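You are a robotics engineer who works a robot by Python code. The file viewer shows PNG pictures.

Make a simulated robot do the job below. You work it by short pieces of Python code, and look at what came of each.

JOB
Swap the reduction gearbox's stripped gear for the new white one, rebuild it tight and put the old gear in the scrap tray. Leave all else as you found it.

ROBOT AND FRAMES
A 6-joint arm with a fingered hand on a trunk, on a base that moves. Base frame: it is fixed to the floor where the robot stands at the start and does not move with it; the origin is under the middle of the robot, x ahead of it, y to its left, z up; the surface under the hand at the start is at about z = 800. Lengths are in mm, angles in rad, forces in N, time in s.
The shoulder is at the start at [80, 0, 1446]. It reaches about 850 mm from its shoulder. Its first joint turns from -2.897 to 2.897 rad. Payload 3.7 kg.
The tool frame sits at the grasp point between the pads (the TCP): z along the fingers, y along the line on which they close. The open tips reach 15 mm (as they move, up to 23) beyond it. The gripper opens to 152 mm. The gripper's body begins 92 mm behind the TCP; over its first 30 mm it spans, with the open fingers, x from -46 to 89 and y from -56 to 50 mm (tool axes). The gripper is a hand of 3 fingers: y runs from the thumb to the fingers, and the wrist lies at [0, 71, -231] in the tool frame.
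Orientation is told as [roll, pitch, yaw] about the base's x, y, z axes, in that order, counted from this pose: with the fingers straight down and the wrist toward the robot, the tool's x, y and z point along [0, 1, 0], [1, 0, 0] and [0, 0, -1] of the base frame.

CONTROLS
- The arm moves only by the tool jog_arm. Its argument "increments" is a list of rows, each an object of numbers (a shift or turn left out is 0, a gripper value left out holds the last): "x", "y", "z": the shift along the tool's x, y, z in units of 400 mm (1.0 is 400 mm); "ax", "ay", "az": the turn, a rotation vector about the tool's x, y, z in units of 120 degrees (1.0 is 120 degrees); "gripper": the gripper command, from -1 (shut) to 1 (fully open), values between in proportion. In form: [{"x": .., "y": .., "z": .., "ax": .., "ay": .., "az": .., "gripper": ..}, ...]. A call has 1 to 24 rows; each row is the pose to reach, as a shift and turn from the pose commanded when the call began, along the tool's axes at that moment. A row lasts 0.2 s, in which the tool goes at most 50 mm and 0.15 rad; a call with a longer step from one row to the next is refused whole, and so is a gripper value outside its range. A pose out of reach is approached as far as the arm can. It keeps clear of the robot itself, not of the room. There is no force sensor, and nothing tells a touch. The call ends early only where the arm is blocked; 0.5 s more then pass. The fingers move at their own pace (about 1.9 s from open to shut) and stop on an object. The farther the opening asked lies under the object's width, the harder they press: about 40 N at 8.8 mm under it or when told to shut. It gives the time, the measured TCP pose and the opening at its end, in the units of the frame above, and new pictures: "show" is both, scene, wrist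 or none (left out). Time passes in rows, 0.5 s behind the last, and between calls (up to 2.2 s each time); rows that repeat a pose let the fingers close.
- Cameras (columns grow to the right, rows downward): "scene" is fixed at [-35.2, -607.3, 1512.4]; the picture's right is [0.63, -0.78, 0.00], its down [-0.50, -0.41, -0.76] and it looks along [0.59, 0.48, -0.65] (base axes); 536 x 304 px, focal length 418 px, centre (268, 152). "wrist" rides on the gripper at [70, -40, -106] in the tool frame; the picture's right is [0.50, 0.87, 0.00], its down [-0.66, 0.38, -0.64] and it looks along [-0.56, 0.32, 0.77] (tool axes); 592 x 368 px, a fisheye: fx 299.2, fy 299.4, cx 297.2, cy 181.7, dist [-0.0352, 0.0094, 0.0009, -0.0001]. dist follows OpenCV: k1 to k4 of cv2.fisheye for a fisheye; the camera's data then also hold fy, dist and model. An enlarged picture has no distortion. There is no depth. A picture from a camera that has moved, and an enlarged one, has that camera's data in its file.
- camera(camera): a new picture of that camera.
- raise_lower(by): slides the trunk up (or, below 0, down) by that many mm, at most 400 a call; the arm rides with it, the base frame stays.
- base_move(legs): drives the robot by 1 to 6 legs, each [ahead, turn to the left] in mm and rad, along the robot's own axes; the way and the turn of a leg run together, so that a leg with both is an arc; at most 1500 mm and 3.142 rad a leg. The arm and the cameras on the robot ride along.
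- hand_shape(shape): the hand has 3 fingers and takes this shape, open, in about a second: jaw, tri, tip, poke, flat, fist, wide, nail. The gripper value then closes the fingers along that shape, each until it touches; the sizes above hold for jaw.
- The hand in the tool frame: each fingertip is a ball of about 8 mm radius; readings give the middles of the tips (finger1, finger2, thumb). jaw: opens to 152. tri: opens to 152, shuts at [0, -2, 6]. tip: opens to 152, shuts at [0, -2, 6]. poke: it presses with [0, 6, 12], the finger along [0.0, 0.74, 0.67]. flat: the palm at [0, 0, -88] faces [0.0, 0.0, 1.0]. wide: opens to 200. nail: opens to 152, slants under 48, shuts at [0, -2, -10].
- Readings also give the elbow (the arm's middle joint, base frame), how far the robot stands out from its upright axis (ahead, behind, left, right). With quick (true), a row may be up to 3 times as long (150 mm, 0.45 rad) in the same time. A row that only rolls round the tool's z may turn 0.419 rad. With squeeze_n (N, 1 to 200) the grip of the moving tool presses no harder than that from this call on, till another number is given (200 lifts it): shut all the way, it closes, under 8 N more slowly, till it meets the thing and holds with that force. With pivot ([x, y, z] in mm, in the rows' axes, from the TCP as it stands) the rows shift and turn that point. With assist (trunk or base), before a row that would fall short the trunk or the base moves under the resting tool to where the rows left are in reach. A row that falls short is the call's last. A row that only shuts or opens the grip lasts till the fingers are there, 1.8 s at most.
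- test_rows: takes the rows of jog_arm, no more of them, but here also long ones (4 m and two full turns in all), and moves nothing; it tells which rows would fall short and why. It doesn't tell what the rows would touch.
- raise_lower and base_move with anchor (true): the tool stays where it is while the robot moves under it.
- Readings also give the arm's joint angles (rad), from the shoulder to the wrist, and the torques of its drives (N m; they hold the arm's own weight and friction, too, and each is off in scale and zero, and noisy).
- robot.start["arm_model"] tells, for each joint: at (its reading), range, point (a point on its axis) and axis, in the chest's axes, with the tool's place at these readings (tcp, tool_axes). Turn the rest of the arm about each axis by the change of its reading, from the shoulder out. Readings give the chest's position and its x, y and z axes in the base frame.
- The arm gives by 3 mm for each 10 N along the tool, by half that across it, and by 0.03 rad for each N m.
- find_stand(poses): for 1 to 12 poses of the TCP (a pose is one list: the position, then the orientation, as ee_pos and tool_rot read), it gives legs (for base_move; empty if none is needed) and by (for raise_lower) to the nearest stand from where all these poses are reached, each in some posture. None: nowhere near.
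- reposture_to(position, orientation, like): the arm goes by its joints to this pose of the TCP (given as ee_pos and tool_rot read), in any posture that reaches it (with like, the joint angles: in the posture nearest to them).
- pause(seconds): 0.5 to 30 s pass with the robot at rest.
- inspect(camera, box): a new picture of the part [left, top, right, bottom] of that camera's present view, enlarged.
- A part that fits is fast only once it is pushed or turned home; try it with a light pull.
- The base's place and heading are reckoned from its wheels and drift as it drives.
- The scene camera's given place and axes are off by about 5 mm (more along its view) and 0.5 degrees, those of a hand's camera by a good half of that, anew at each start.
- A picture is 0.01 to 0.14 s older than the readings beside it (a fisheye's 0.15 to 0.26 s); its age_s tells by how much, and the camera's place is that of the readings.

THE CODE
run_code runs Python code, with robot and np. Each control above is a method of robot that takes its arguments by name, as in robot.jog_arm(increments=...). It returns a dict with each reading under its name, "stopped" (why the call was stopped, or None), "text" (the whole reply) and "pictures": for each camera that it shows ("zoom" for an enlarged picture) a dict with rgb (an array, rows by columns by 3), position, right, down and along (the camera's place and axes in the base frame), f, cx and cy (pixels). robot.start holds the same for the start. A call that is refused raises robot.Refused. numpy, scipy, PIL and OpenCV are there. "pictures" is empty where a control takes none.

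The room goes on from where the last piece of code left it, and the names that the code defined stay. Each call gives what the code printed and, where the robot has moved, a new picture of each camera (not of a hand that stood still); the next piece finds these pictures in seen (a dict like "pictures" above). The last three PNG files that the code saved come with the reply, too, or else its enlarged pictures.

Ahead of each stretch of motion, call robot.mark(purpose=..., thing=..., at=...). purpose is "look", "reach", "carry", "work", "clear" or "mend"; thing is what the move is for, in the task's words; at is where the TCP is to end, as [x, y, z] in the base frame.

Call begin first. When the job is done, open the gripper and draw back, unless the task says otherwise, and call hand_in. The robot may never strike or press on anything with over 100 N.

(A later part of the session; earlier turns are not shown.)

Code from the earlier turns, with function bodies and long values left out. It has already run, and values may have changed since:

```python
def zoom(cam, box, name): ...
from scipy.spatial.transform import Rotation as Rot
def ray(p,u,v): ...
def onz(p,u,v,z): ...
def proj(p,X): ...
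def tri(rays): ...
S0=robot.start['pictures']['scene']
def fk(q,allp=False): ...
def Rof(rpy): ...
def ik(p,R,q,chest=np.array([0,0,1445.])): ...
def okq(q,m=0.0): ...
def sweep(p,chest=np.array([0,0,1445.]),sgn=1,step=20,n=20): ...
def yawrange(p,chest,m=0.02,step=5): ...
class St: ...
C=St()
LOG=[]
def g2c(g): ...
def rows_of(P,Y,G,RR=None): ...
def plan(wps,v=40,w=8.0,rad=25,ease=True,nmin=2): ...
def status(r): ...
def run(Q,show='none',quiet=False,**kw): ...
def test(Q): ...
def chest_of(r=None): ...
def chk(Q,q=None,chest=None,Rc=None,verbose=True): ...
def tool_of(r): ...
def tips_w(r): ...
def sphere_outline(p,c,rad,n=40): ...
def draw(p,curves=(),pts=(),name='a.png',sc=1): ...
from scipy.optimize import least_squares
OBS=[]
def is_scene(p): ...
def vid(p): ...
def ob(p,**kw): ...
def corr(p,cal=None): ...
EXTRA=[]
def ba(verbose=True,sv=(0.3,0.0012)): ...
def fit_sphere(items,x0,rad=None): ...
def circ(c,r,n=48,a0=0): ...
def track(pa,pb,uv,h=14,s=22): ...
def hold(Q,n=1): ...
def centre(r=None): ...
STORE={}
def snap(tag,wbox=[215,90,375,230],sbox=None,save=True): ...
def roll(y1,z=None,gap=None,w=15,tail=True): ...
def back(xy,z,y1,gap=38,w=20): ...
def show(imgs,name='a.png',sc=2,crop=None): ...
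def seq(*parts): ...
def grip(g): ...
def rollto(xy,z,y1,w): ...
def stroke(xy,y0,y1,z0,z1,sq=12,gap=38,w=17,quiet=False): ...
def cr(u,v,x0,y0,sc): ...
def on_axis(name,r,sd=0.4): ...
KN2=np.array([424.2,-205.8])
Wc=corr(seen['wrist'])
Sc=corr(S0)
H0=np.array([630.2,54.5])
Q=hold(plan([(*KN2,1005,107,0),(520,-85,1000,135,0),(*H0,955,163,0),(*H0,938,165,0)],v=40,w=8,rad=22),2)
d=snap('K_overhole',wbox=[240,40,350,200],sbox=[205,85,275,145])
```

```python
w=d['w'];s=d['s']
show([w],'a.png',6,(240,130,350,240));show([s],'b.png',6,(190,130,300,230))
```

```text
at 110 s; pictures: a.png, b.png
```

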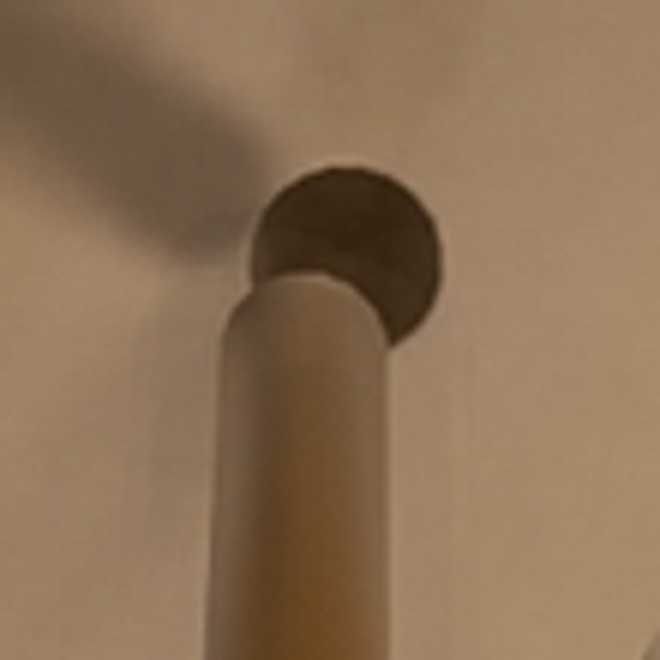

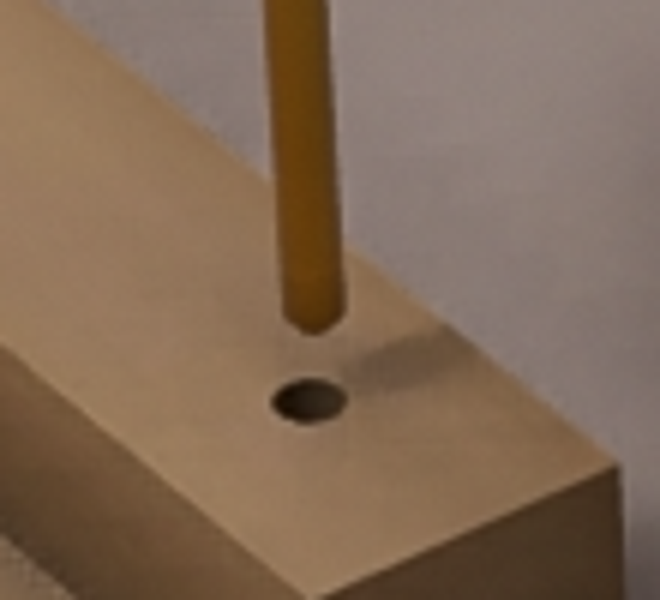

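```python
wc=corr(w);sc_=corr(s)
tip,e1=tri([ray(wc,*cr(304,350,240,130,6)),ray(sc_,*cr(314,305,190,130,6))])
hole,e2=tri([ray(wc,*cr(347,262,240,130,6)),ray(sc_,*cr(310,400,190,130,6))])
p,R=tool_of(C.last)
print(tip,e1,hole,e2,hole-tip,'tip in tool',R.T@(tip-p))
KTIP=R.T@(tip-p)
ob(w,h0=cr(347,262,240,130,6),h2=(104,542),peg2=(462,495));ob(s,h0=cr(310,400,190,130,6),h1=(181,147),h2=(123,100),h3=(69,56))
```

```text
[633.74  54.61 836.18] [0.9875101672664283, 0.987510167266382] [632.3   54.58 826.49] [0.8491674107223, 0.8491674107225257] [-1.44 -0.02 -9.69] tip in tool [  0.04  -1.9  101.22]
at 110 s; pictures: none, as the robot has not moved
```

```python
H0=np.array([628.8,54.5])
r=run([[*H0,z,165,0] for z in (935,931,927,923,919,919)])
d=snap('K_inhole',wbox=[240,40,350,200],sbox=[205,85,275,145])
```

```text
t 112.0 pos [630.3, 55.1, 918.2] rot [ -0.06   0.11 164.78] gap 25.9 stopped None | err [ 1.5  0.6 -0.8]
  tips [[15.7, 8.3, 5.7], [-14.8, 9.3, 5.3], [0.5, -20.2, 6.0]] q [-0.15, 0.648, 0.0, 0.754, -0.379, -0.784, -2.541] tq [-2.85, 15.68, -1.33, 6.37, -0.11, 0.37, 0.24] chest [-0.0, -0.5, 1479.2]
at 112 s; pictures: scene, wrist, a.png, b.png
```

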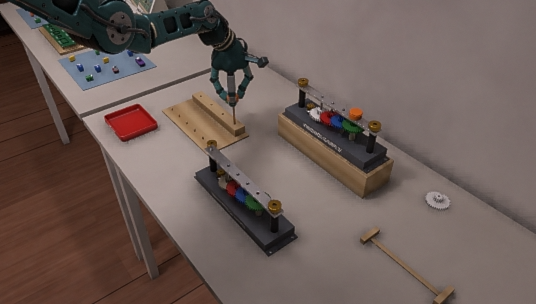

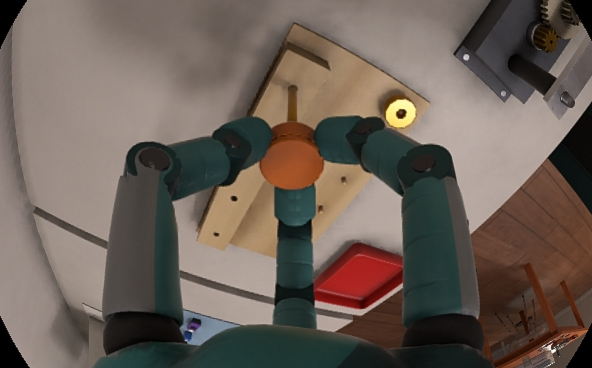

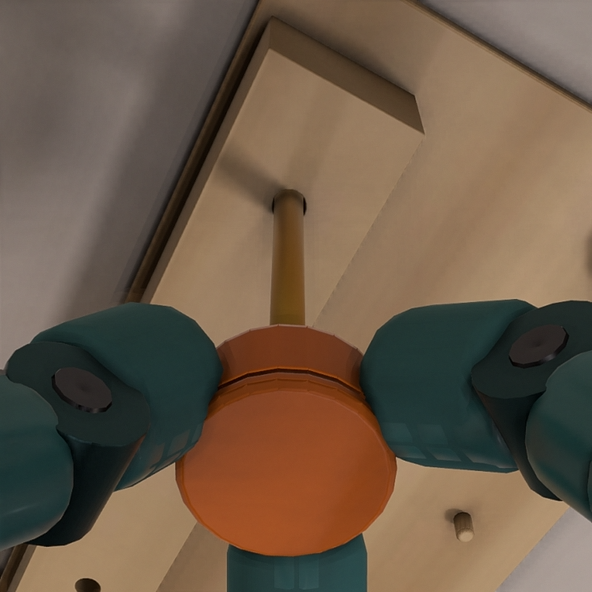

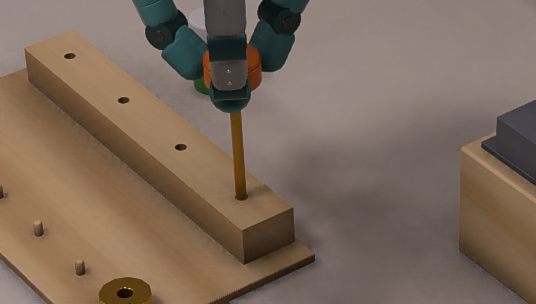

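```python
r=run([[*H0,z,165,0] for z in (914,910,908)])
KNOB_PARK=dict(xy=H0.copy(),z=908,yaw=165)
NB=np.array([412.6,-258.8])
ch,Rc=chest_of();print(ch)
for z in (905.5,908,911):
    print(z,yawrange([*NB,z],np.array([0,0,1479.]),m=0.0,step=5))
az=np.degrees(np.arctan2(NB[1],NB[0]-80));print(az,np.hypot(NB[1],NB[0]-80))
for z in (905.5,910):
  g,q=chk([[*NB,z,y,0] for y in range(130,-211,-20)],q=[0.6,0.1,0,1.6,-0.2,-1.1,-2.8],chest=[0,0,1479.],Rc=np.eye(3))
```

```text
t 113.1 pos [628.9, 53.6, 908.6] rot [ -0.06   0.   164.78] gap 25.8 stopped None | err [ 0.1 -0.9  0.6]
  tips [[15.9, 9.2, 6.7], [-15.6, 8.4, 4.9], [0.5, -20.2, 6.0]] q [-0.15, 0.67, 0.0, 0.665, -0.405, -0.723, -2.505] tq [-2.54, 16.5, -1.41, 6.01, -0.07, 0.35, 0.29] chest [-0.0, -0.5, 1479.2]
[  -0.    -0.5 1479.2]
905.5 [(0, -170), (0, 170)]
908 [(0, -170), (0, 170)]
911 [(-20, -170), (20, 170)]
-37.886907850616595 421.4263874035417
[ 412.6 -258.8  905.5  130.     0. ] [ 0.62  0.16  1.5  -0.19 -0.99 -2.84] OK
[ 412.6 -258.8  905.5  110.     0. ] [ 0.56  0.19  1.46 -0.46 -1.11 -2.38] OK
[ 412.6 -258.8  905.5   90.     0. ] [ 0.51  0.25  1.37 -0.62 -1.29 -2.01] OK
[ 412.6 -258.8  905.5   70.     0. ] [ 0.49  0.33  1.26 -0.69 -1.49 -1.69] OK
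[ 412.6 -258.8  905.5   50.     0. ] [ 0.5   0.42  1.12 -0.69 -1.67 -1.39] OK
[ 412.6 -258.8  905.5   30.     0. ] [ 0.52  0.51  0.96 -0.61 -1.82 -1.09] OK
[ 412.6 -258.8  905.5   10.     0. ] [ 0.55  0.59  0.8  -0.47 -1.92 -0.77] OK
[ 412.6 -258.8  905.5  -10.     0. ] [ 0.59  0.67  0.65 -0.29 -1.96 -0.44] OK
[ 412.6 -258.8  905.5  -30.     0. ] [ 0.64  0.72  0.56 -0.08 -1.97 -0.12] OK
[ 412.6 -258.8  905.5  -50.     0. ] [ 0.69  0.71  0.57  0.13 -1.97  0.19] OK
[ 412.6 -258.8  905.5  -70.     0. ] [ 0.74  0.66  0.68  0.33 -1.96  0.51] OK
[ 412.6 -258.8  905.5  -90.     0. ] [ 0.78  0.58  0.84  0.5  -1.9   0.84] OK
[ 412.6 -258.8  905.5 -110.     0. ] [ 0.81  0.49  1.    0.63 -1.79  1.15] OK
[ 412.6 -258.8  905.5 -130.     0. ] [ 0.83  0.4   1.15  0.69 -1.63  1.45] OK
[ 412.6 -258.8  905.5 -150.     0. ] [ 0.83  0.31  1.28  0.68 -1.45  1.76] OK
[ 412.6 -258.8  905.5 -170.     0. ] [ 0.8   0.24  1.39  0.59 -1.25  2.09] OK
[ 412.6 -258.8  905.5 -190.     0. ] [ 0.75  0.18  1.47  0.41 -1.08  2.47] OK
[ 412.6 -258.8  905.5 -210.     0. ] [ 0.69  0.16  1.5   0.13 -0.97  2.94] OK
[ 412.6 -258.8  910.   130.     0. ] [ 0.62  0.16  1.52 -0.19 -1.   -2.84] OK
[ 412.6 -258.8  910.   110.     0. ] [ 0.56  0.19  1.47 -0.46 -1.12 -2.39] OK
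[ 412.6 -258.8  910.    90.     0. ] [ 0.51  0.25  1.39 -0.62 -1.31 -2.02] OK
[ 412.6 -258.8  910.    70.     0. ] [ 0.49  0.33  1.28 -0.69 -1.5  -1.7 ] OK
[ 412.6 -258.8  910.    50.     0. ] [ 0.5   0.41  1.14 -0.69 -1.69 -1.4 ] OK
[ 412.6 -258.8  910.    30.     0. ] [ 0.52  0.5   0.99 -0.61 -1.84 -1.1 ] OK
[ 412.6 -258.8  910.    10.     0. ] [ 0.55  0.59  0.83 -0.47 -1.94 -0.78] OK
[ 412.6 -258.8  910.   -10.     0. ] [ 0.59  0.66  0.69 -0.29 -1.99 -0.45] OK
[ 412.6 -258.8  910.   -30.     0. ] [ 0.64  0.7   0.61 -0.08 -2.   -0.13] OK
[ 412.6 -258.8  910.   -50.     0. ] [ 0.69  0.7   0.62  0.13 -2.    0.19] OK
[ 412.6 -258.8  910.   -70.     0. ] [ 0.74  0.65  0.72  0.33 -1.99  0.52] OK
[ 412.6 -258.8  910.   -90.     0. ] [ 0.78  0.57  0.87  0.51 -1.92  0.85] OK
[ 412.6 -258.8  910.  -110.     0. ] [ 0.81  0.48  1.02  0.63 -1.81  1.16] OK
[ 412.6 -258.8  910.  -130.     0. ] [ 0.83  0.39  1.17  0.69 -1.65  1.47] OK
[ 412.6 -258.8  910.  -150.     0. ] [ 0.83  0.31  1.3   0.68 -1.46  1.77] OK
[ 412.6 -258.8  910.  -170.     0. ] [ 0.8   0.24  1.41  0.59 -1.26  2.1 ] OK
[ 412.6 -258.8  910.  -190.     0. ] [ 0.75  0.18  1.49  0.41 -1.09  2.48] OK
[ 412.6 -258.8  910.  -210.     0. ] [ 0.69  0.16  1.52  0.13 -0.99  2.95] OK
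at 113 s; pictures: scene, wrist
```

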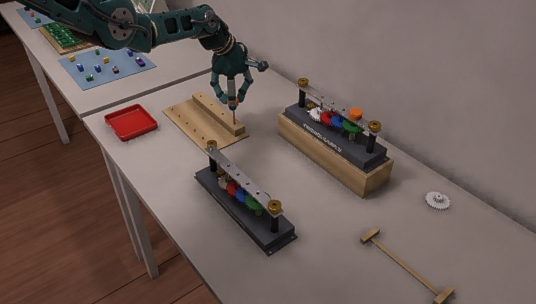

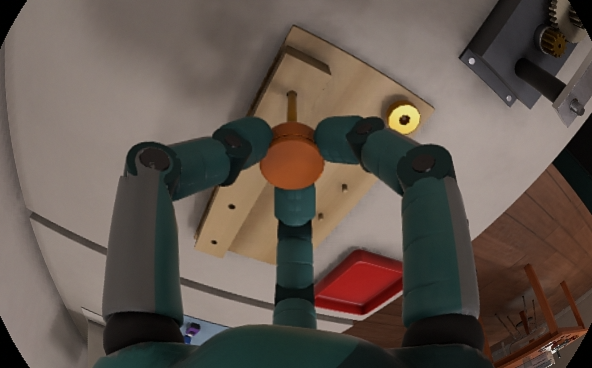

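```python
robot.mark(purpose='clear',thing='orange output knob',at=[*H0,940])
r=run(grip(46),quiet=True)
Q=hold(plan([(*H0,945,162,46),(520,-90,955,120,46),(420,-248,942,72,46),(*NB,925,62,46)],v=42,w=8,rad=25),2)
print(chk(Q,verbose=False)[0],len(Q))
robot.mark(purpose='reach',thing='right thumb nut of the gearbox',at=[*NB,906])
r=run(Q)
d=snap('B_over',wbox=[200,30,390,220],sbox=[235,170,305,230])
zs=zoom('scene',[205,85,275,145],'c.png')
```

```text
True 17
t 117.7 pos [412.7, -259.6, 925.3] rot [-0.06 -0.17 62.17] gap 46.2 stopped None | err [ 0.1 -0.8  0.3]
  tips [[27.3, 15.1, 5.9], [-27.0, 14.5, 5.8], [-0.1, -31.3, 5.7]] q [0.496, 0.356, 0.0, 1.29, -0.696, -1.623, -1.625] tq [-2.99, 11.87, -1.28, 5.56, -0.58, -0.07, 0.23] chest [0.3, -0.6, 1479.6]
at 118 s; pictures: scene, wrist, a.png, b.png, c.png
```

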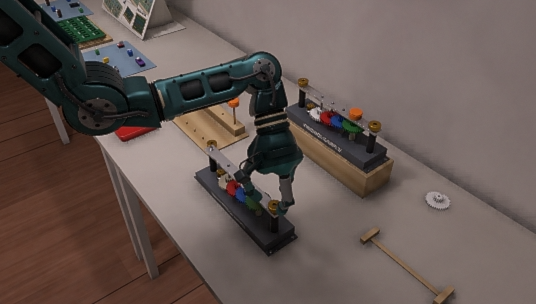

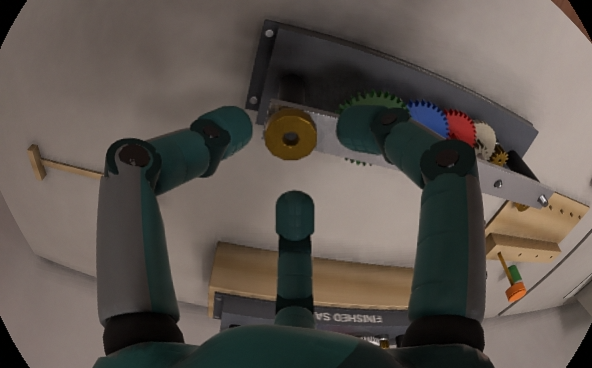

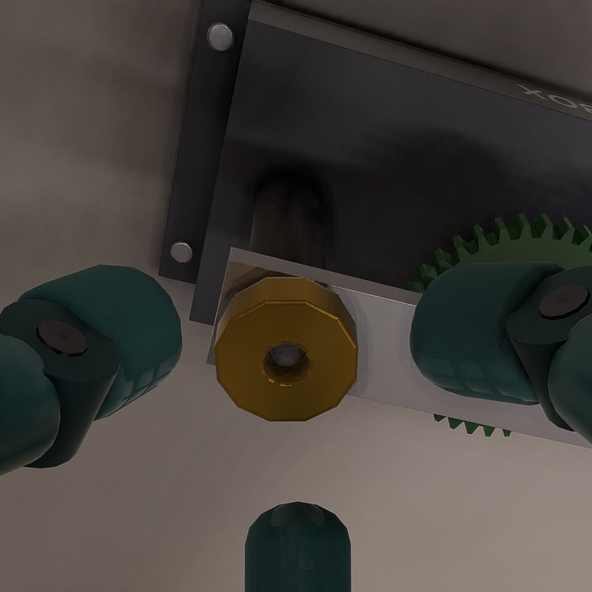

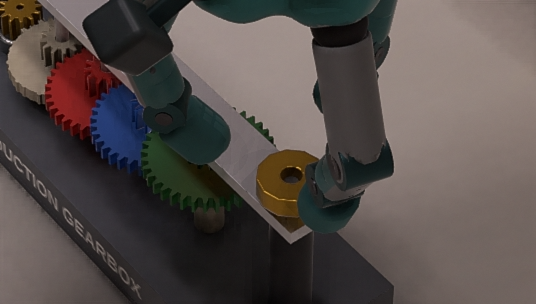

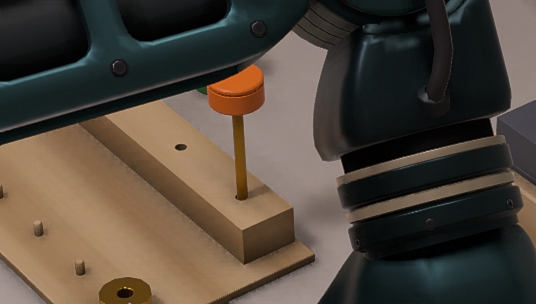

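```python
w=d['w'];s=d['s']
ob(w,nutB=(287,364),scrB1=(219,37),scrB2=(181,252),baseB2=(189,321,1.5),plB1=(229,260,1.5),plB2=(207,363,1.5))
ob(STORE['K_over']['w'],scrB2=(72,62));ob(STORE['K_up']['w'],scrB2=(77,58),nutB=(152,160))
ob(s,nutB=(291,173))
OBS[:]=[o for o in OBS if o[1] not in ('H1b','H1d','knob')]
EXTRA.append(lambda P:np.array([P['nutA'][2]-P['nutB'][2],P['scrB2'][2]-P['scrL'][2],P['baseB2'][2]-P['baseA1'][2]])/0.3)
ba(sv=(0.5,0.003))
print(onz(corr(w),287,364,900.))
```

```text
S [-1.86 -1.64  1.21] [ 0.18  0.06 -0.09] W [ 1.14 -1.38 -1.94] [-0.09  0.09 -0.17] sdW [0.56 1.57 1.94] [0.12 0.13 0.14] cost 48.45965147128908
H1a [ 556.78 -420.68  818.99] [1.82 1.38 3.13]
H1c [ 509.44 -409.52  819.27] [1.52 1.31 3.04]
baseA1 [429.68  -2.51 821.57] [0.61 1.31 2.81]
baseB2 [ 447.39 -287.34  821.55] [0.93 0.79 2.8 ]
bot [734.71 173.2  846.33] [1.62 1.02 2.84]
cornL [432.41   9.15 798.72] [0.49 0.52 2.56]
cornR [509.94  -8.12 798.64] [0.5  0.56 2.58]
h0 [631.83  54.03 826.51] [0.54 0.5  2.62]
h1 [644.92 112.65 826.55] [0.75 0.68 2.63]
h2 [657.82 170.99 826.43] [0.7  0.74 2.63]
h3 [670.81 229.17 826.49] [0.88 0.9  2.65]
heldA [538.96  53.91 848.28] [0.34 0.39 2.56]
nutA [464.2  -30.3  899.61] [0.52 0.48 2.49]
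nutB [ 412.21 -259.41  899.69] [0.67 0.68 2.5 ]
parkA [541.4   54.53 814.95] [1.61 2.36 3.22]
peg0 [540.08  54.83 809.42] [0.41 0.47 2.6 ]
peg1 [549.38  97.43 809.35] [0.55 0.6  2.6 ]
peg2 [558.82 140.16 809.41] [0.55 0.61 2.61]
peg3 [568.59 182.4  809.52] [0.7  0.74 2.61]
peg5 [588.16 269.56 809.35] [0.86 0.97 2.62]
pin [456.49 -64.64 842.93] [0.61 0.56 2.56]
plA1 [455.52 -14.3  886.66] [0.72 0.57 2.61]
plB1 [ 398.44 -270.7   884.01] [0.73 0.73 2.64]
plB2 [ 420.98 -275.65  886.83] [0.8  0.73 2.67]
rk0 [511.51  40.91 801.86] [0.42 0.67 2.82]
rk1 [570.67 295.96 797.8 ] [1.15 1.63 3.14]
s1 [448.46 -99.34 889.33] [0.57 0.64 2.49]
s2 [ 440.64 -134.6   889.37] [0.58 0.66 2.49]
s3 [ 432.69 -169.49  889.44] [0.63 0.71 2.49]
scrB2 [ 435.74 -291.31  801.39] [0.83 0.82 2.58]
scrL [440.82   1.36 801.4 ] [0.49 0.51 2.57]
scrR [499.21 -11.96 801.39] [0.49 0.56 2.58]
studA [464.56 -29.62 894.35] [0.98 1.61 2.82]
white [ 737.1  -489.18  811.33] [2.61 1.59 3.26]
res ('nutA', (np.float64(493.3), np.float64(138.6), np.float64(1027.6)), array([-2.94, -0.79]))
res ('s2', 'S', array([-0.3 , -2.72]))
res ('s3', 'S', array([-0.27, -3.38]))
[ 411.95 -259.24  900.  ]
at 118 s; pictures: none, as the robot has not moved
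```

```python
def rows_of(P,Y,G,RR=None):
    rows=[]
    for p,y,g in zip(P,Y,G):
        d=C.R.T@(np.array(p)-C.p)/400
        r=dict(x=float(d[0]),y=float(d[1]),z=float(d[2]),az=float(-(y-C.yaw)/120))
        if g is not None: r['gripper']=g2c(g)
        rows.append(r)
    return rows
NB=np.array([412.3,-260.0])
Q=seq(lambda:[[*NB,918,55,46],[*NB,911,47,44],[*NB,907.5,39,42]],lambda:hold(rollto(NB,905.7,-163,20),1))
print(chk(Q,verbose=False)[0],len(Q));test(Q)
```

```text
True 16
every row is in reach
fingertips at the last pose, as now bent (base frame): [[406.0, -290.0, 900.0], [390.0, -238.0, 900.0], [442.0, -251.0, 900.0]]
at 118 s; pictures: scene, wrist
```

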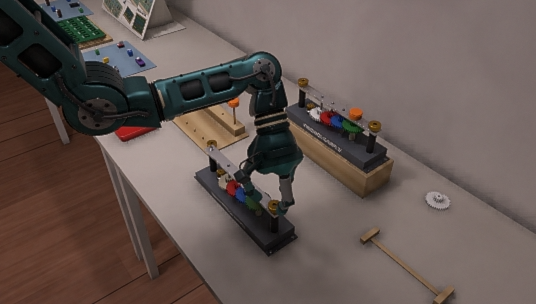

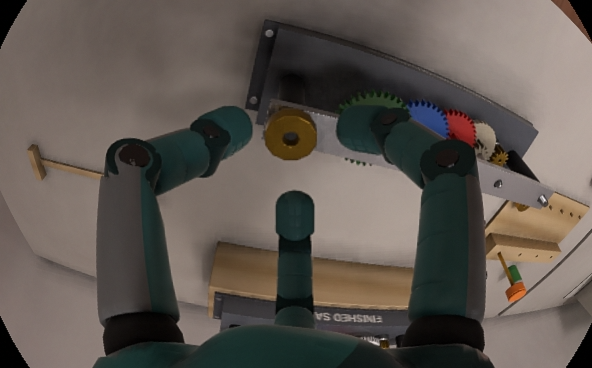

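```python
robot.mark(purpose='reach',thing='right thumb nut of the gearbox',at=[*NB,905.7])
r=run(Q)
d0=snap('B0_open',save=False)
r=run(grip(0),squeeze_n=22);print(centre())
d=snap('B0_grip',sbox=[245,180,305,225],save=False)
show([d0['w'],d['w']],'a.png',1.2);show([d['s']],'b.png',1.5)
```

```text
t 121.1 pos [413.0, -259.8, 906.4] rot [  -0.23    0.11 -162.95] gap 40.5 stopped None | err [0.7 0.2 0.7]
  tips [[25.0, 14.6, 5.3], [-25.6, 13.8, 5.5], [0.4, -29.3, 5.6]] q [0.813, 0.265, 0.0, 1.353, 0.639, -1.321, 1.963] tq [-3.39, 10.63, -0.93, 6.21, 0.63, 0.25, 0.24] chest [0.4, -0.7, 1479.6]
t 122.6 pos [413.1, -259.9, 904.4] rot [  -0.11   -0.06 -162.55] gap 21.1 stopped None | err [ 0.8  0.1 -1.3]
  tips [[18.5, 10.0, 5.7], [-17.0, 9.2, 5.8], [-0.4, -17.1, 5.4]] q [0.813, 0.267, 0.0, 1.349, 0.639, -1.323, 1.957] tq [-2.6, 12.01, -1.48, 5.76, 0.84, 0.17, 0.31] chest [0.6, -0.9, 1479.5]
(array([ 411.34, -261.4 ]), np.float64(19.266313787101513), array([898.67, 898.64, 898.98]))
at 123 s; pictures: scene, wrist, a.png, b.png
```

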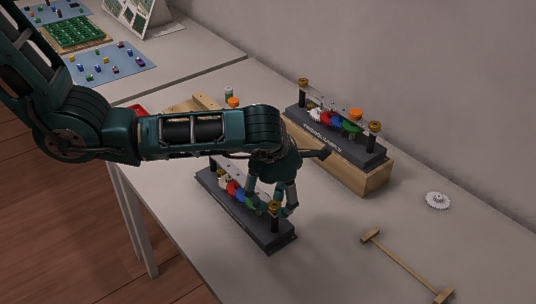

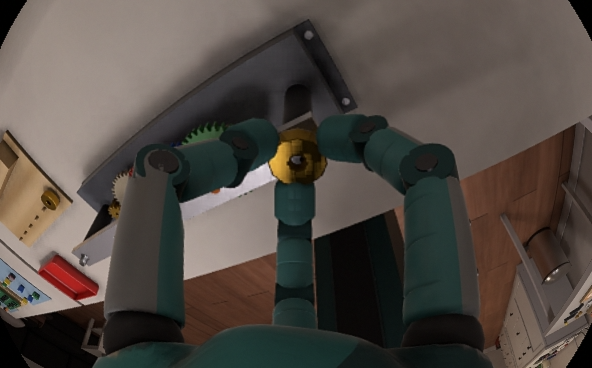

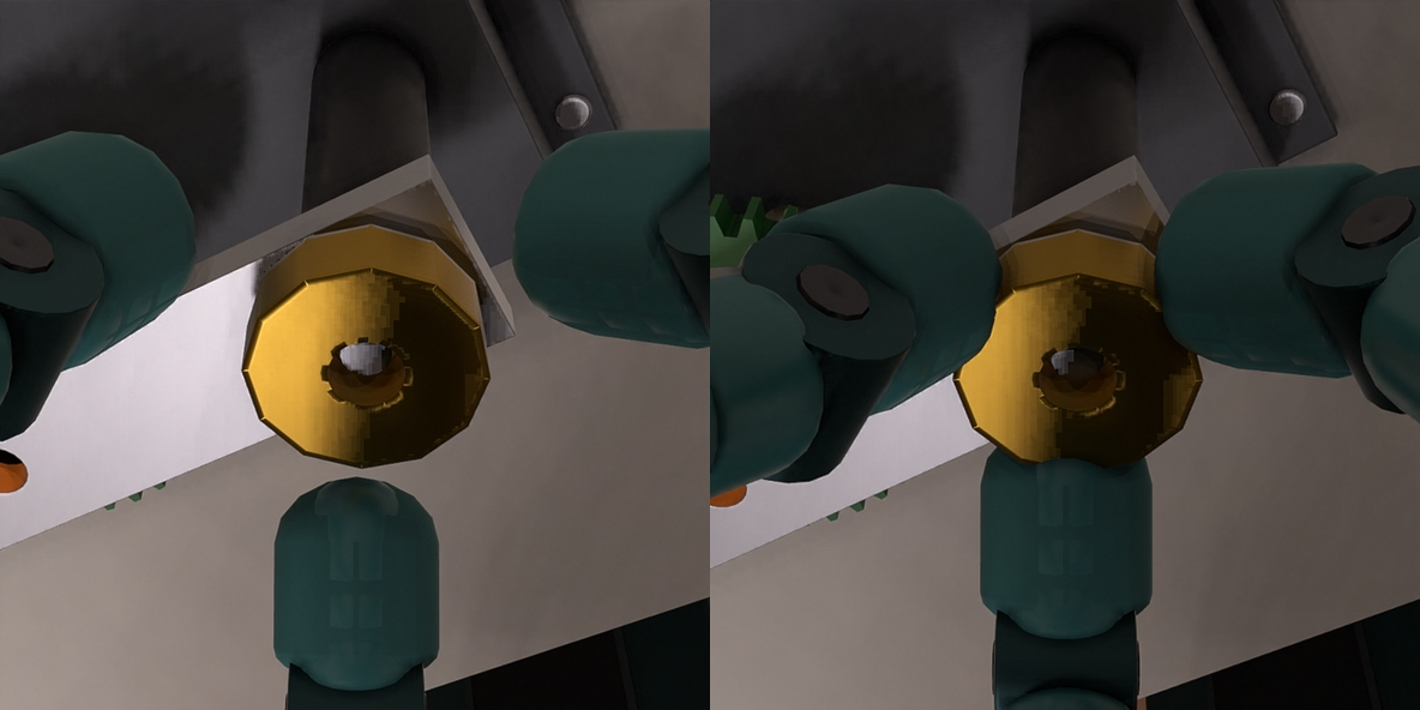

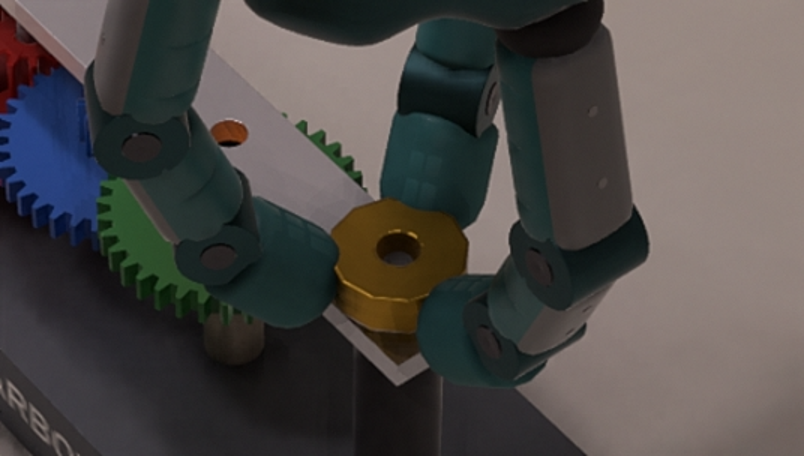

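```python
NB=np.array([412.0,-260.9])
robot.mark(purpose='work',thing='right thumb nut: unscrew',at=[*NB,906])
r=run([[*NB,905.7,y,0] for y in (-159,-152,-144,-133,-120)],quiet=True)
d1=snap('B0_break',save=False)
r=run(rollto(NB,906.3,130,15),squeeze_n=12);print(centre())
d2=snap('B0_end',sbox=[245,180,305,225],save=False)
show([d['w'],d1['w'],d2['w']],'a.png',2,(180,140,430,410));show([d2['s']],'b.png',1.5)
```

```text
t 128.1 pos [414.3, -262.3, 907.2] rot [  0.23   0.06 130.12] gap 21.3 stopped None | err [ 2.3 -1.4  0.9]
  tips [[16.7, 10.5, 6.0], [-16.4, 10.1, 5.8], [-0.4, -17.1, 5.4]] q [0.625, 0.166, 0.0, 1.497, -0.192, -0.986, -2.845] tq [-1.58, 9.05, -1.21, 5.81, 0.0, 0.01, 0.26] chest [0.9, -1.9, 1478.9]
(array([ 413.06, -261.27]), np.float64(18.702820357453845), array([901.26, 901.32, 901.82]))
at 128 s; pictures: scene, wrist, a.png, b.png
```

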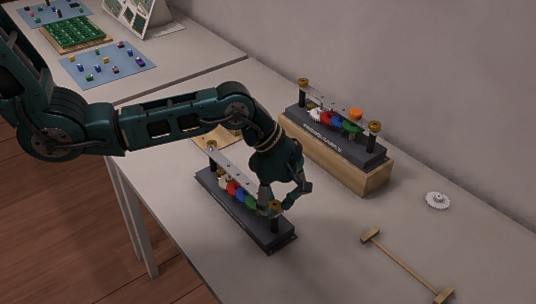

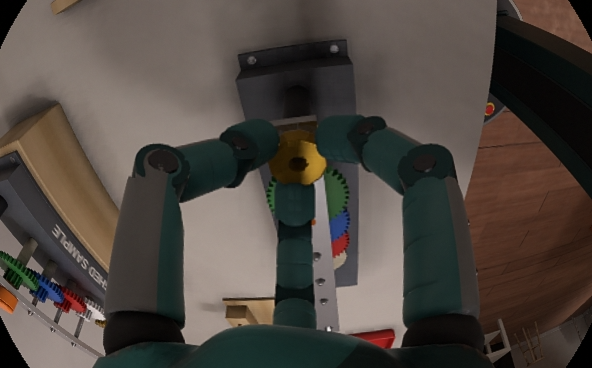

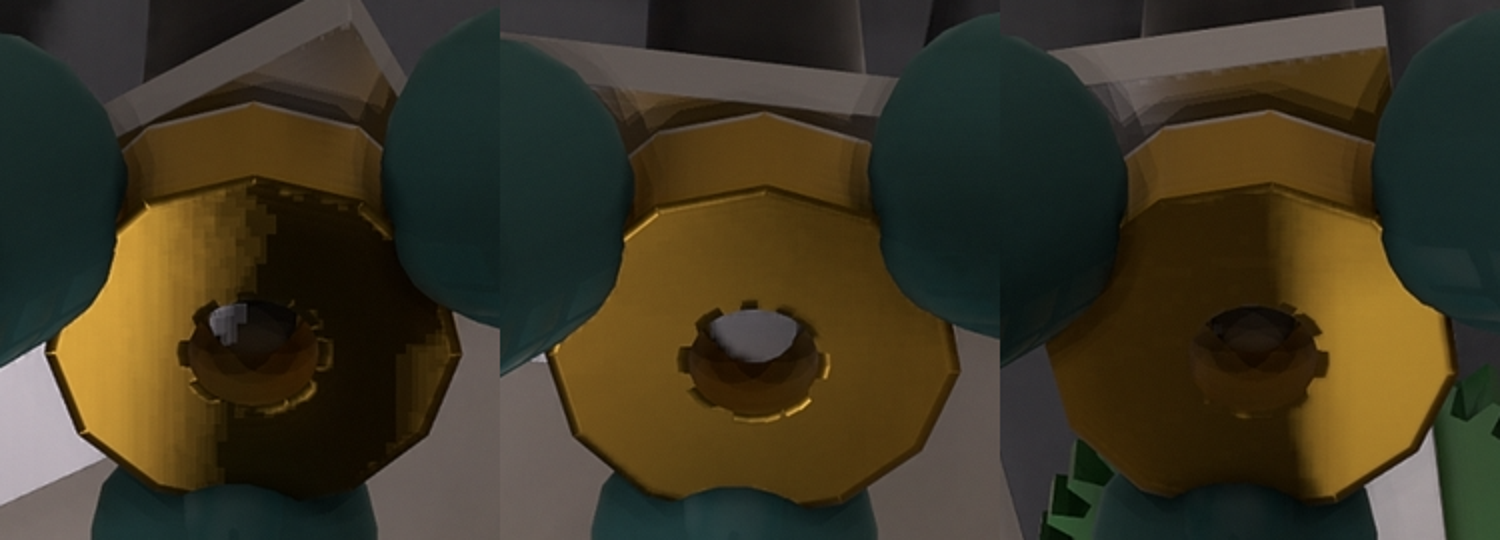

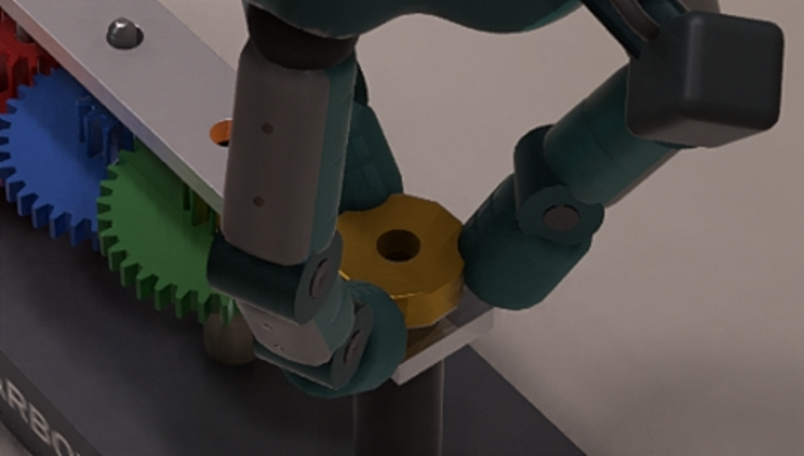

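```python
NB=np.array([412.4,-261.0])
def lstroke(xy,y0,y1,z0,z1,sq=12,gap=40,w=17,zb=None):
    Q=seq(lambda:grip(gap),lambda:hold(rollto(xy,z0,y0,21),1),lambda:grip(0))
    run(Q,squeeze_n=sq,quiet=True);a=snap('tmp',save=False)['w']
    r=run(rollto(xy,z1,y1,w),squeeze_n=sq);b=snap('tmp',save=False)['w']
    return a,b
imsB=[]
for z0,z1 in [(906.2,907.2)]:
    imsB+=lstroke(NB,-205,130,z0,z1)
show(imsB,'a.png',2,(180,140,430,410))
```

```text
t 139.3 pos [413.1, -262.6, 907.8] rot [ -0.06   0.11 130.  ] gap 21.2 stopped None | err [ 0.7 -1.6  0.6]
  tips [[16.7, 10.5, 6.0], [-16.1, 9.3, 6.2], [-0.5, -16.8, 5.8]] q [0.625, 0.164, 0.0, 1.501, -0.19, -0.99, -2.845] tq [-2.76, 8.54, -1.66, 5.3, -0.04, -0.07, 0.26] chest [1.3, -1.8, 1478.9]
at 139 s; pictures: scene, wrist, a.png
```

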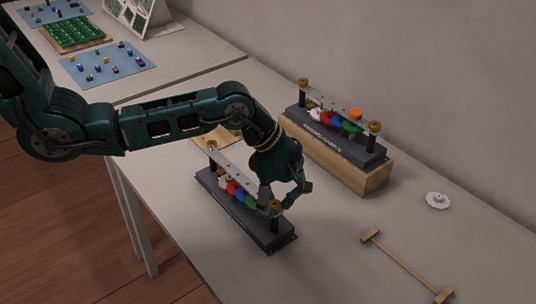

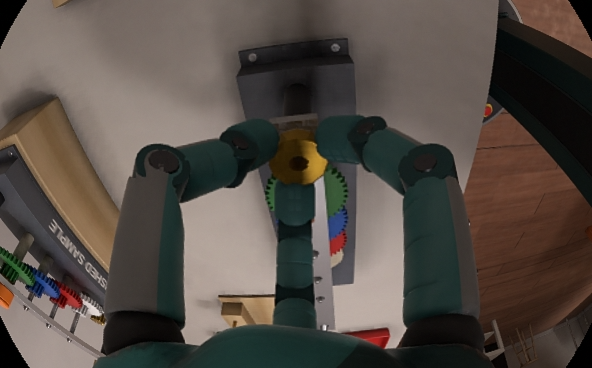

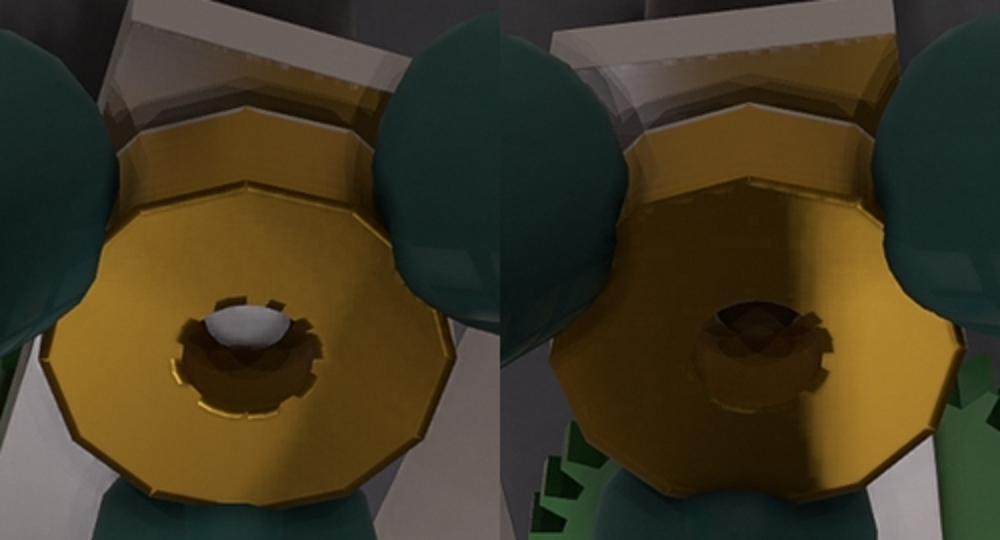

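```python
imsB=[]
for z0,z1 in [(906.8,907.8),(907.4,908.6)]:
    imsB+=lstroke(NB,-205,130,z0,z1)
show(imsB,'a.png',1.5,(180,140,430,410))
d=snap('B3_end',sbox=[245,180,305,225],save=False);show([STORE['B0_end']['s'],d['s']],'b.png',3,(170,90,390,280))
```

```text
t 150.2 pos [412.9, -262.0, 907.6] rot [  0.06   0.   130.  ] gap 21.8 stopped None | err [ 0.5 -1.  -0.2]
  tips [[17.1, 10.3, 5.0], [-15.9, 9.6, 7.1], [0.6, -18.0, 5.9]] q [0.627, 0.164, 0.0, 1.504, -0.187, -0.993, -2.85] tq [-2.65, 9.95, -1.26, 6.09, 0.49, 0.19, 0.4] chest [1.0, -2.0, 1478.9]
t 161.3 pos [412.1, -261.7, 909.0] rot [  0.23   0.06 130.  ] gap 24.5 stopped None | err [-0.3 -0.7  0.4]
  tips [[16.0, 9.4, 5.4], [-16.5, 10.3, 5.0], [0.6, -18.0, 5.9]] q [0.623, 0.162, 0.0, 1.506, -0.195, -0.995, -2.845] tq [-2.36, 10.51, -1.66, 6.64, 0.01, 0.69, 0.36] chest [0.0, -0.1, 1478.5]
at 161 s; pictures: scene, wrist, a.png, b.png
```

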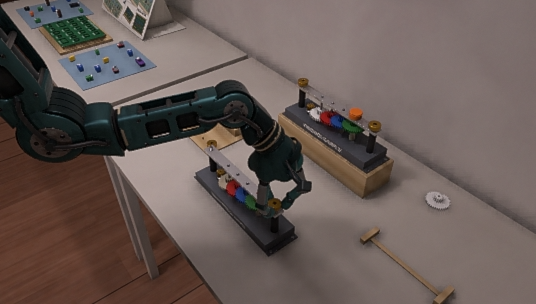

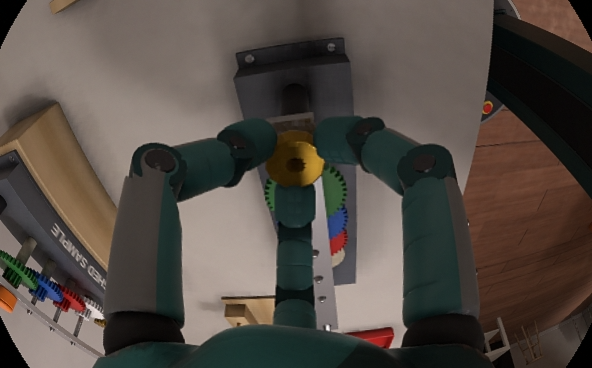

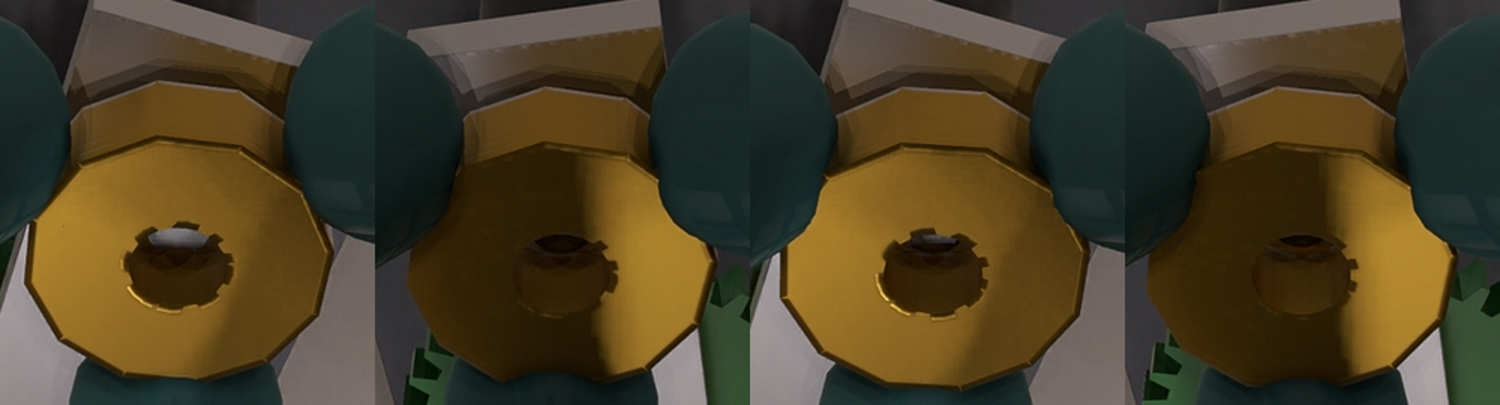

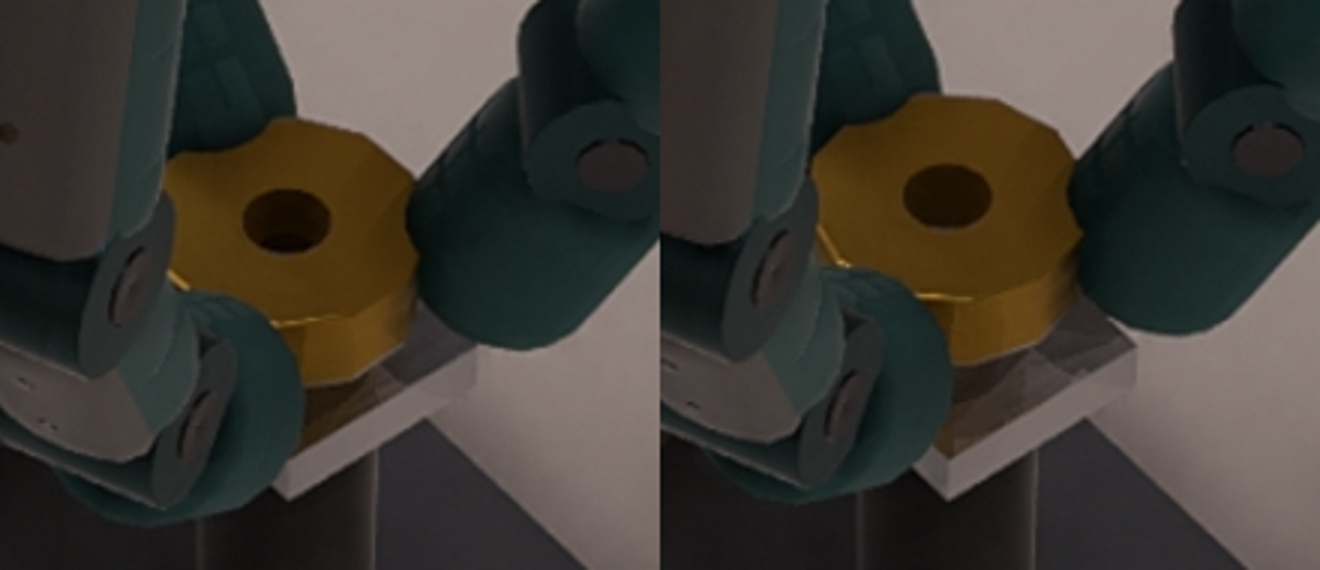

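```python
Q=seq(lambda:grip(40),lambda:hold(rollto(NB,908,-165,21),1),lambda:grip(0))
run(Q,squeeze_n=14,quiet=True)
Q=rollto(NB,912,130,17);Q[:,2]=np.interp(Q[:,3],[-165,10,130],[908,909.2,912])
r=run(Q)
d=snap('B4_end',sbox=[245,180,305,225],save=False);show([STORE['B3_end']['s'],d['s']],'b.png',3,(170,90,390,280));show([STORE['B3_end']['w'],d['w']],'a.png',2,(180,140,430,410))
```

```text
t 172.0 pos [413.8, -260.3, 911.9] rot [ -0.06   0.46 130.12] gap 22.8 stopped None | err [ 1.4  0.7 -0.1]
  tips [[16.9, 8.7, 6.0], [-16.1, 10.2, 6.8], [0.0, -18.6, 5.1]] q [0.625, 0.157, 0.0, 1.529, -0.183, -1.004, -2.854] tq [-2.14, 9.84, -1.12, 6.7, 0.02, 0.57, 0.3] chest [0.4, -0.0, 1478.5]
at 172 s; pictures: scene, wrist, b.png, a.png
```

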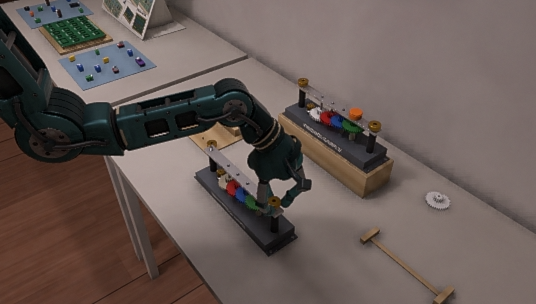

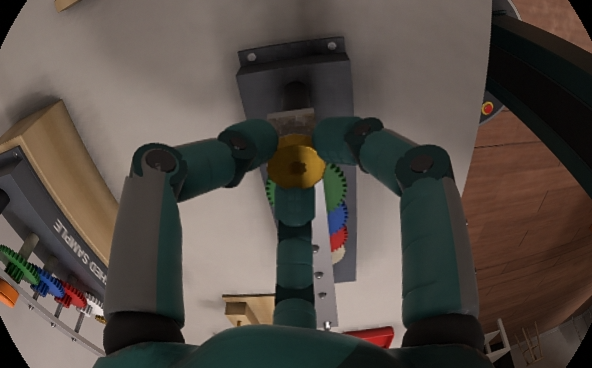

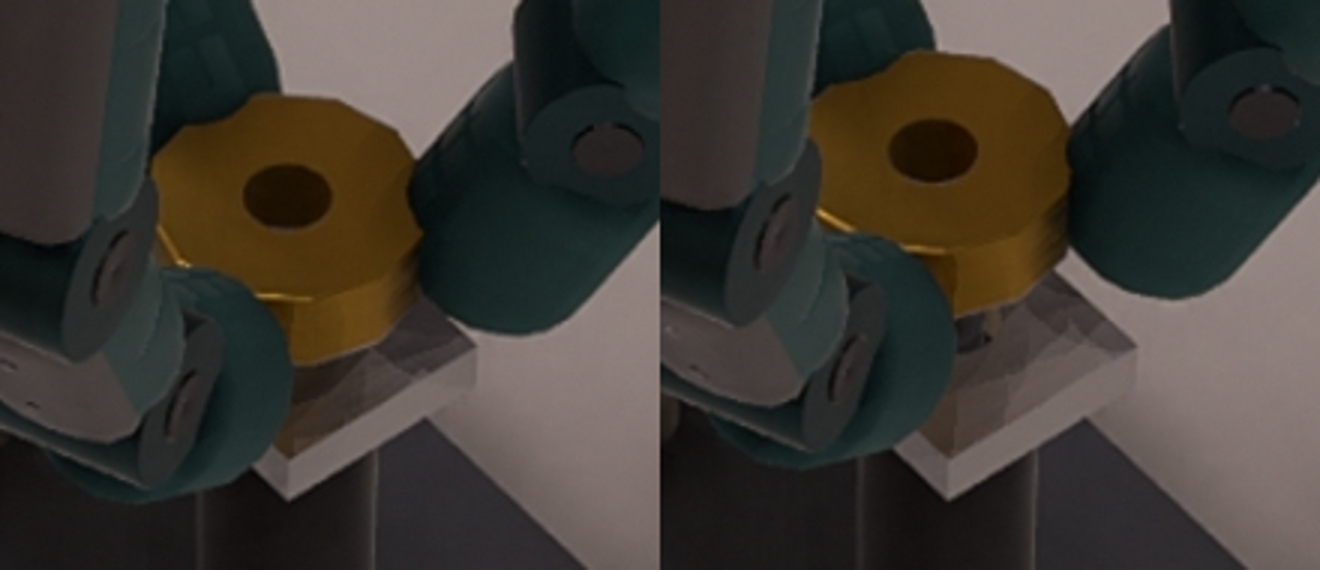

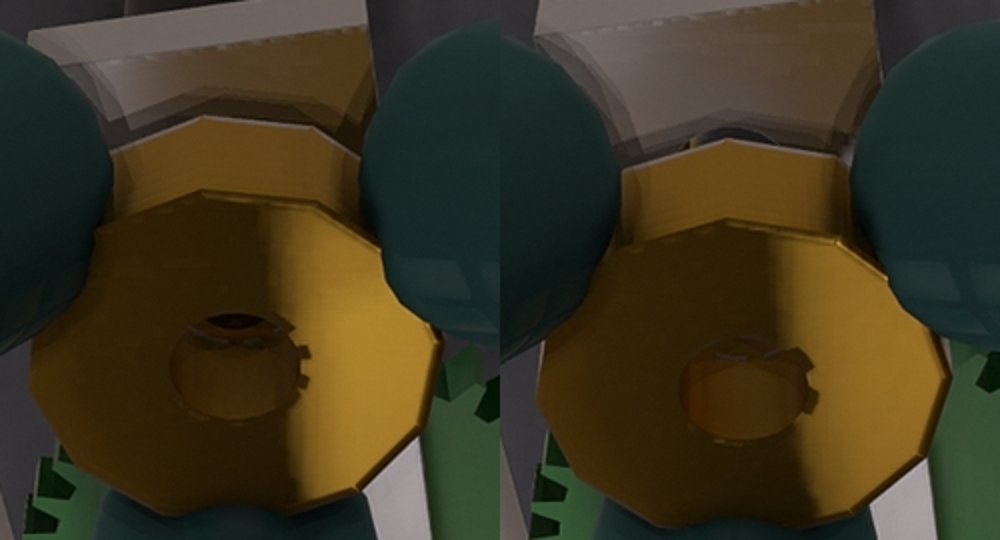

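```python
WcolA=robot.camera(camera='wrist')['pictures']['wrist']
PEG1=np.array([548.6,97.0])
Q=plan([(*NB,938,130,0),(*PEG1,938,137,0)],v=42,w=8,rad=20)
print(chk(Q,verbose=False)[0],len(Q));chk([[*PEG1,820,137,0]],q=[-0.3,0.5,0,1,-0.7,-1,-1.8],chest=[0,0,1384.])
robot.mark(purpose='carry',thing='right thumb nut to the parts board',at=[*PEG1,820])
r=run(Q)
WcolB=robot.camera(camera='wrist')['pictures']['wrist']
def trunk(by,**kw):
    r=robot.raise_lower(by=by,**kw);C.last=r
    if not kw.get('anchor'): C.p=C.p+[0,0,by]
    LOG.append({k:v for k,v in r.items() if k!='pictures'});status(r);return r
r=trunk(-98)
d=snap('B_overpeg',wbox=[215,70,375,230],sbox=[170,105,240,160])
```

```text
True 11
[548.6  97.  820.  137.    0. ] [-0.34  0.45  1.09 -0.64 -1.25 -1.94] OK
t 175.4 pos [546.7, 97.2, 938.8] rot [ -0.17   0.17 136.77] gap 22.4 stopped None | err [-1.9  0.2  0.8]
  tips [[16.9, 8.7, 6.0], [-16.1, 10.2, 6.8], [-0.7, -17.6, 6.4]] q [-0.337, 0.438, 0.0, 1.206, -0.63, -1.326, -1.993] tq [-2.4, 13.11, -1.45, 5.65, -0.37, 0.15, 0.31] chest [0.3, -0.2, 1478.5]
t 177.2 pos [548.7, 97.2, 841.1] rot [ -0.06   0.17 136.77] gap 22.2 stopped None | err [0.1 0.2 1.1]
  tips [[16.9, 8.7, 6.0], [-16.1, 10.2, 6.8], [-0.2, -19.6, 5.8]] q [-0.337, 0.442, 0.0, 1.199, -0.63, -1.321, -1.991] tq [-2.45, 14.46, -1.41, 5.73, -0.43, 0.3, 0.36] chest [-0.3, -0.1, 1381.4]
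at 177 s; pictures: scene, wrist, a.png, b.png
```

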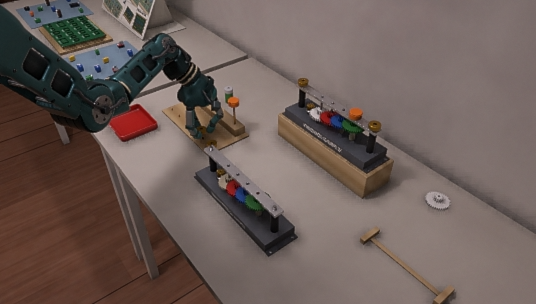

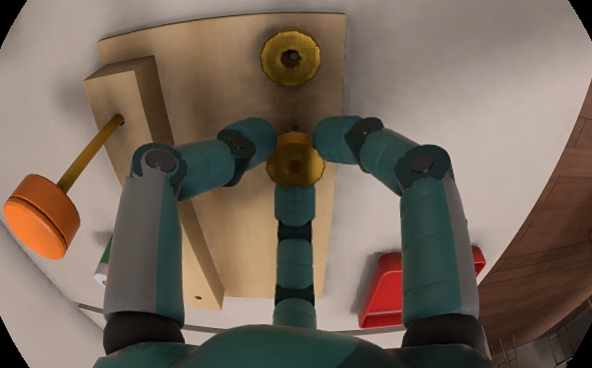

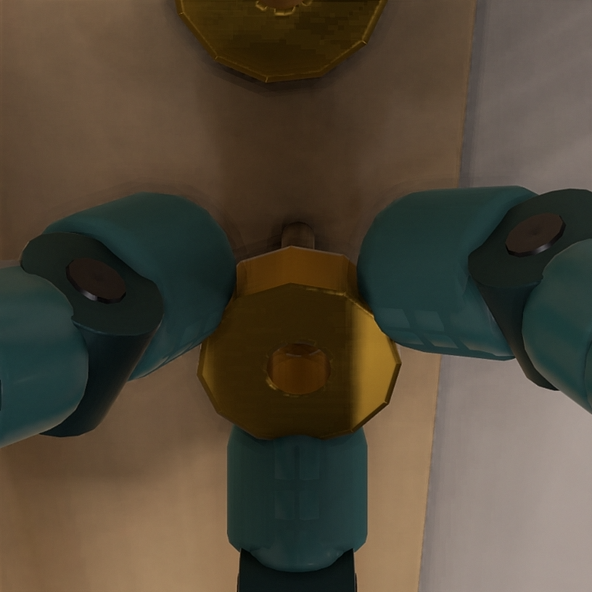

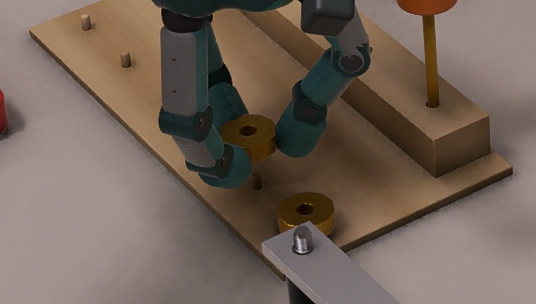

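```python
wc=corr(d['w']);sc_=corr(d['s'])
nt,e=tri([ray(wc,298,369),ray(sc_,247,131)]);print(nt,e)
pg=onz(sc_,256.5,176,809.4);pg2=onz(wc,297,223,802.3);cam=wc['position'];u=(pg2-cam)[:2];u/=np.linalg.norm(u);print(pg,pg2[:2]+3*u)
def fit_poly(p,uvs,ks,c0,Rr=14.0,n=12):
    def model(x):
        Rm=Rot.from_rotvec([x[3],x[4],0]).as_matrix();a=x[5]+np.array(ks)*2*np.pi/n
        return x[:3]+(Rr*np.stack([np.cos(a),np.sin(a),0*a],1))@Rm.T
    best=None
    for a0 in np.linspace(0,2*np.pi,6,endpoint=False):
        s=least_squares(lambda x:(proj(p,model(x))-np.array(uvs)).ravel(),np.r_[c0,0,0,a0])
        if np.hypot(*s.x[3:5])<0.5 and (best is None or s.cost<best.cost): best=s
    x=best.x;nrm=Rot.from_rotvec([x[3],x[4],0]).apply([0,0,1.]);return x[:3],nrm,np.degrees(x[5]),np.sqrt(best.cost*2/len(uvs))
show([d['w']],'a.png',4,(185,235,415,450))
```

```text
[548.66  99.18 836.52] [0.05902405494225035, 0.05902405494216913]
[549.31  97.01 809.4 ] [549.18  99.11]
at 177 s; pictures: a.png
```

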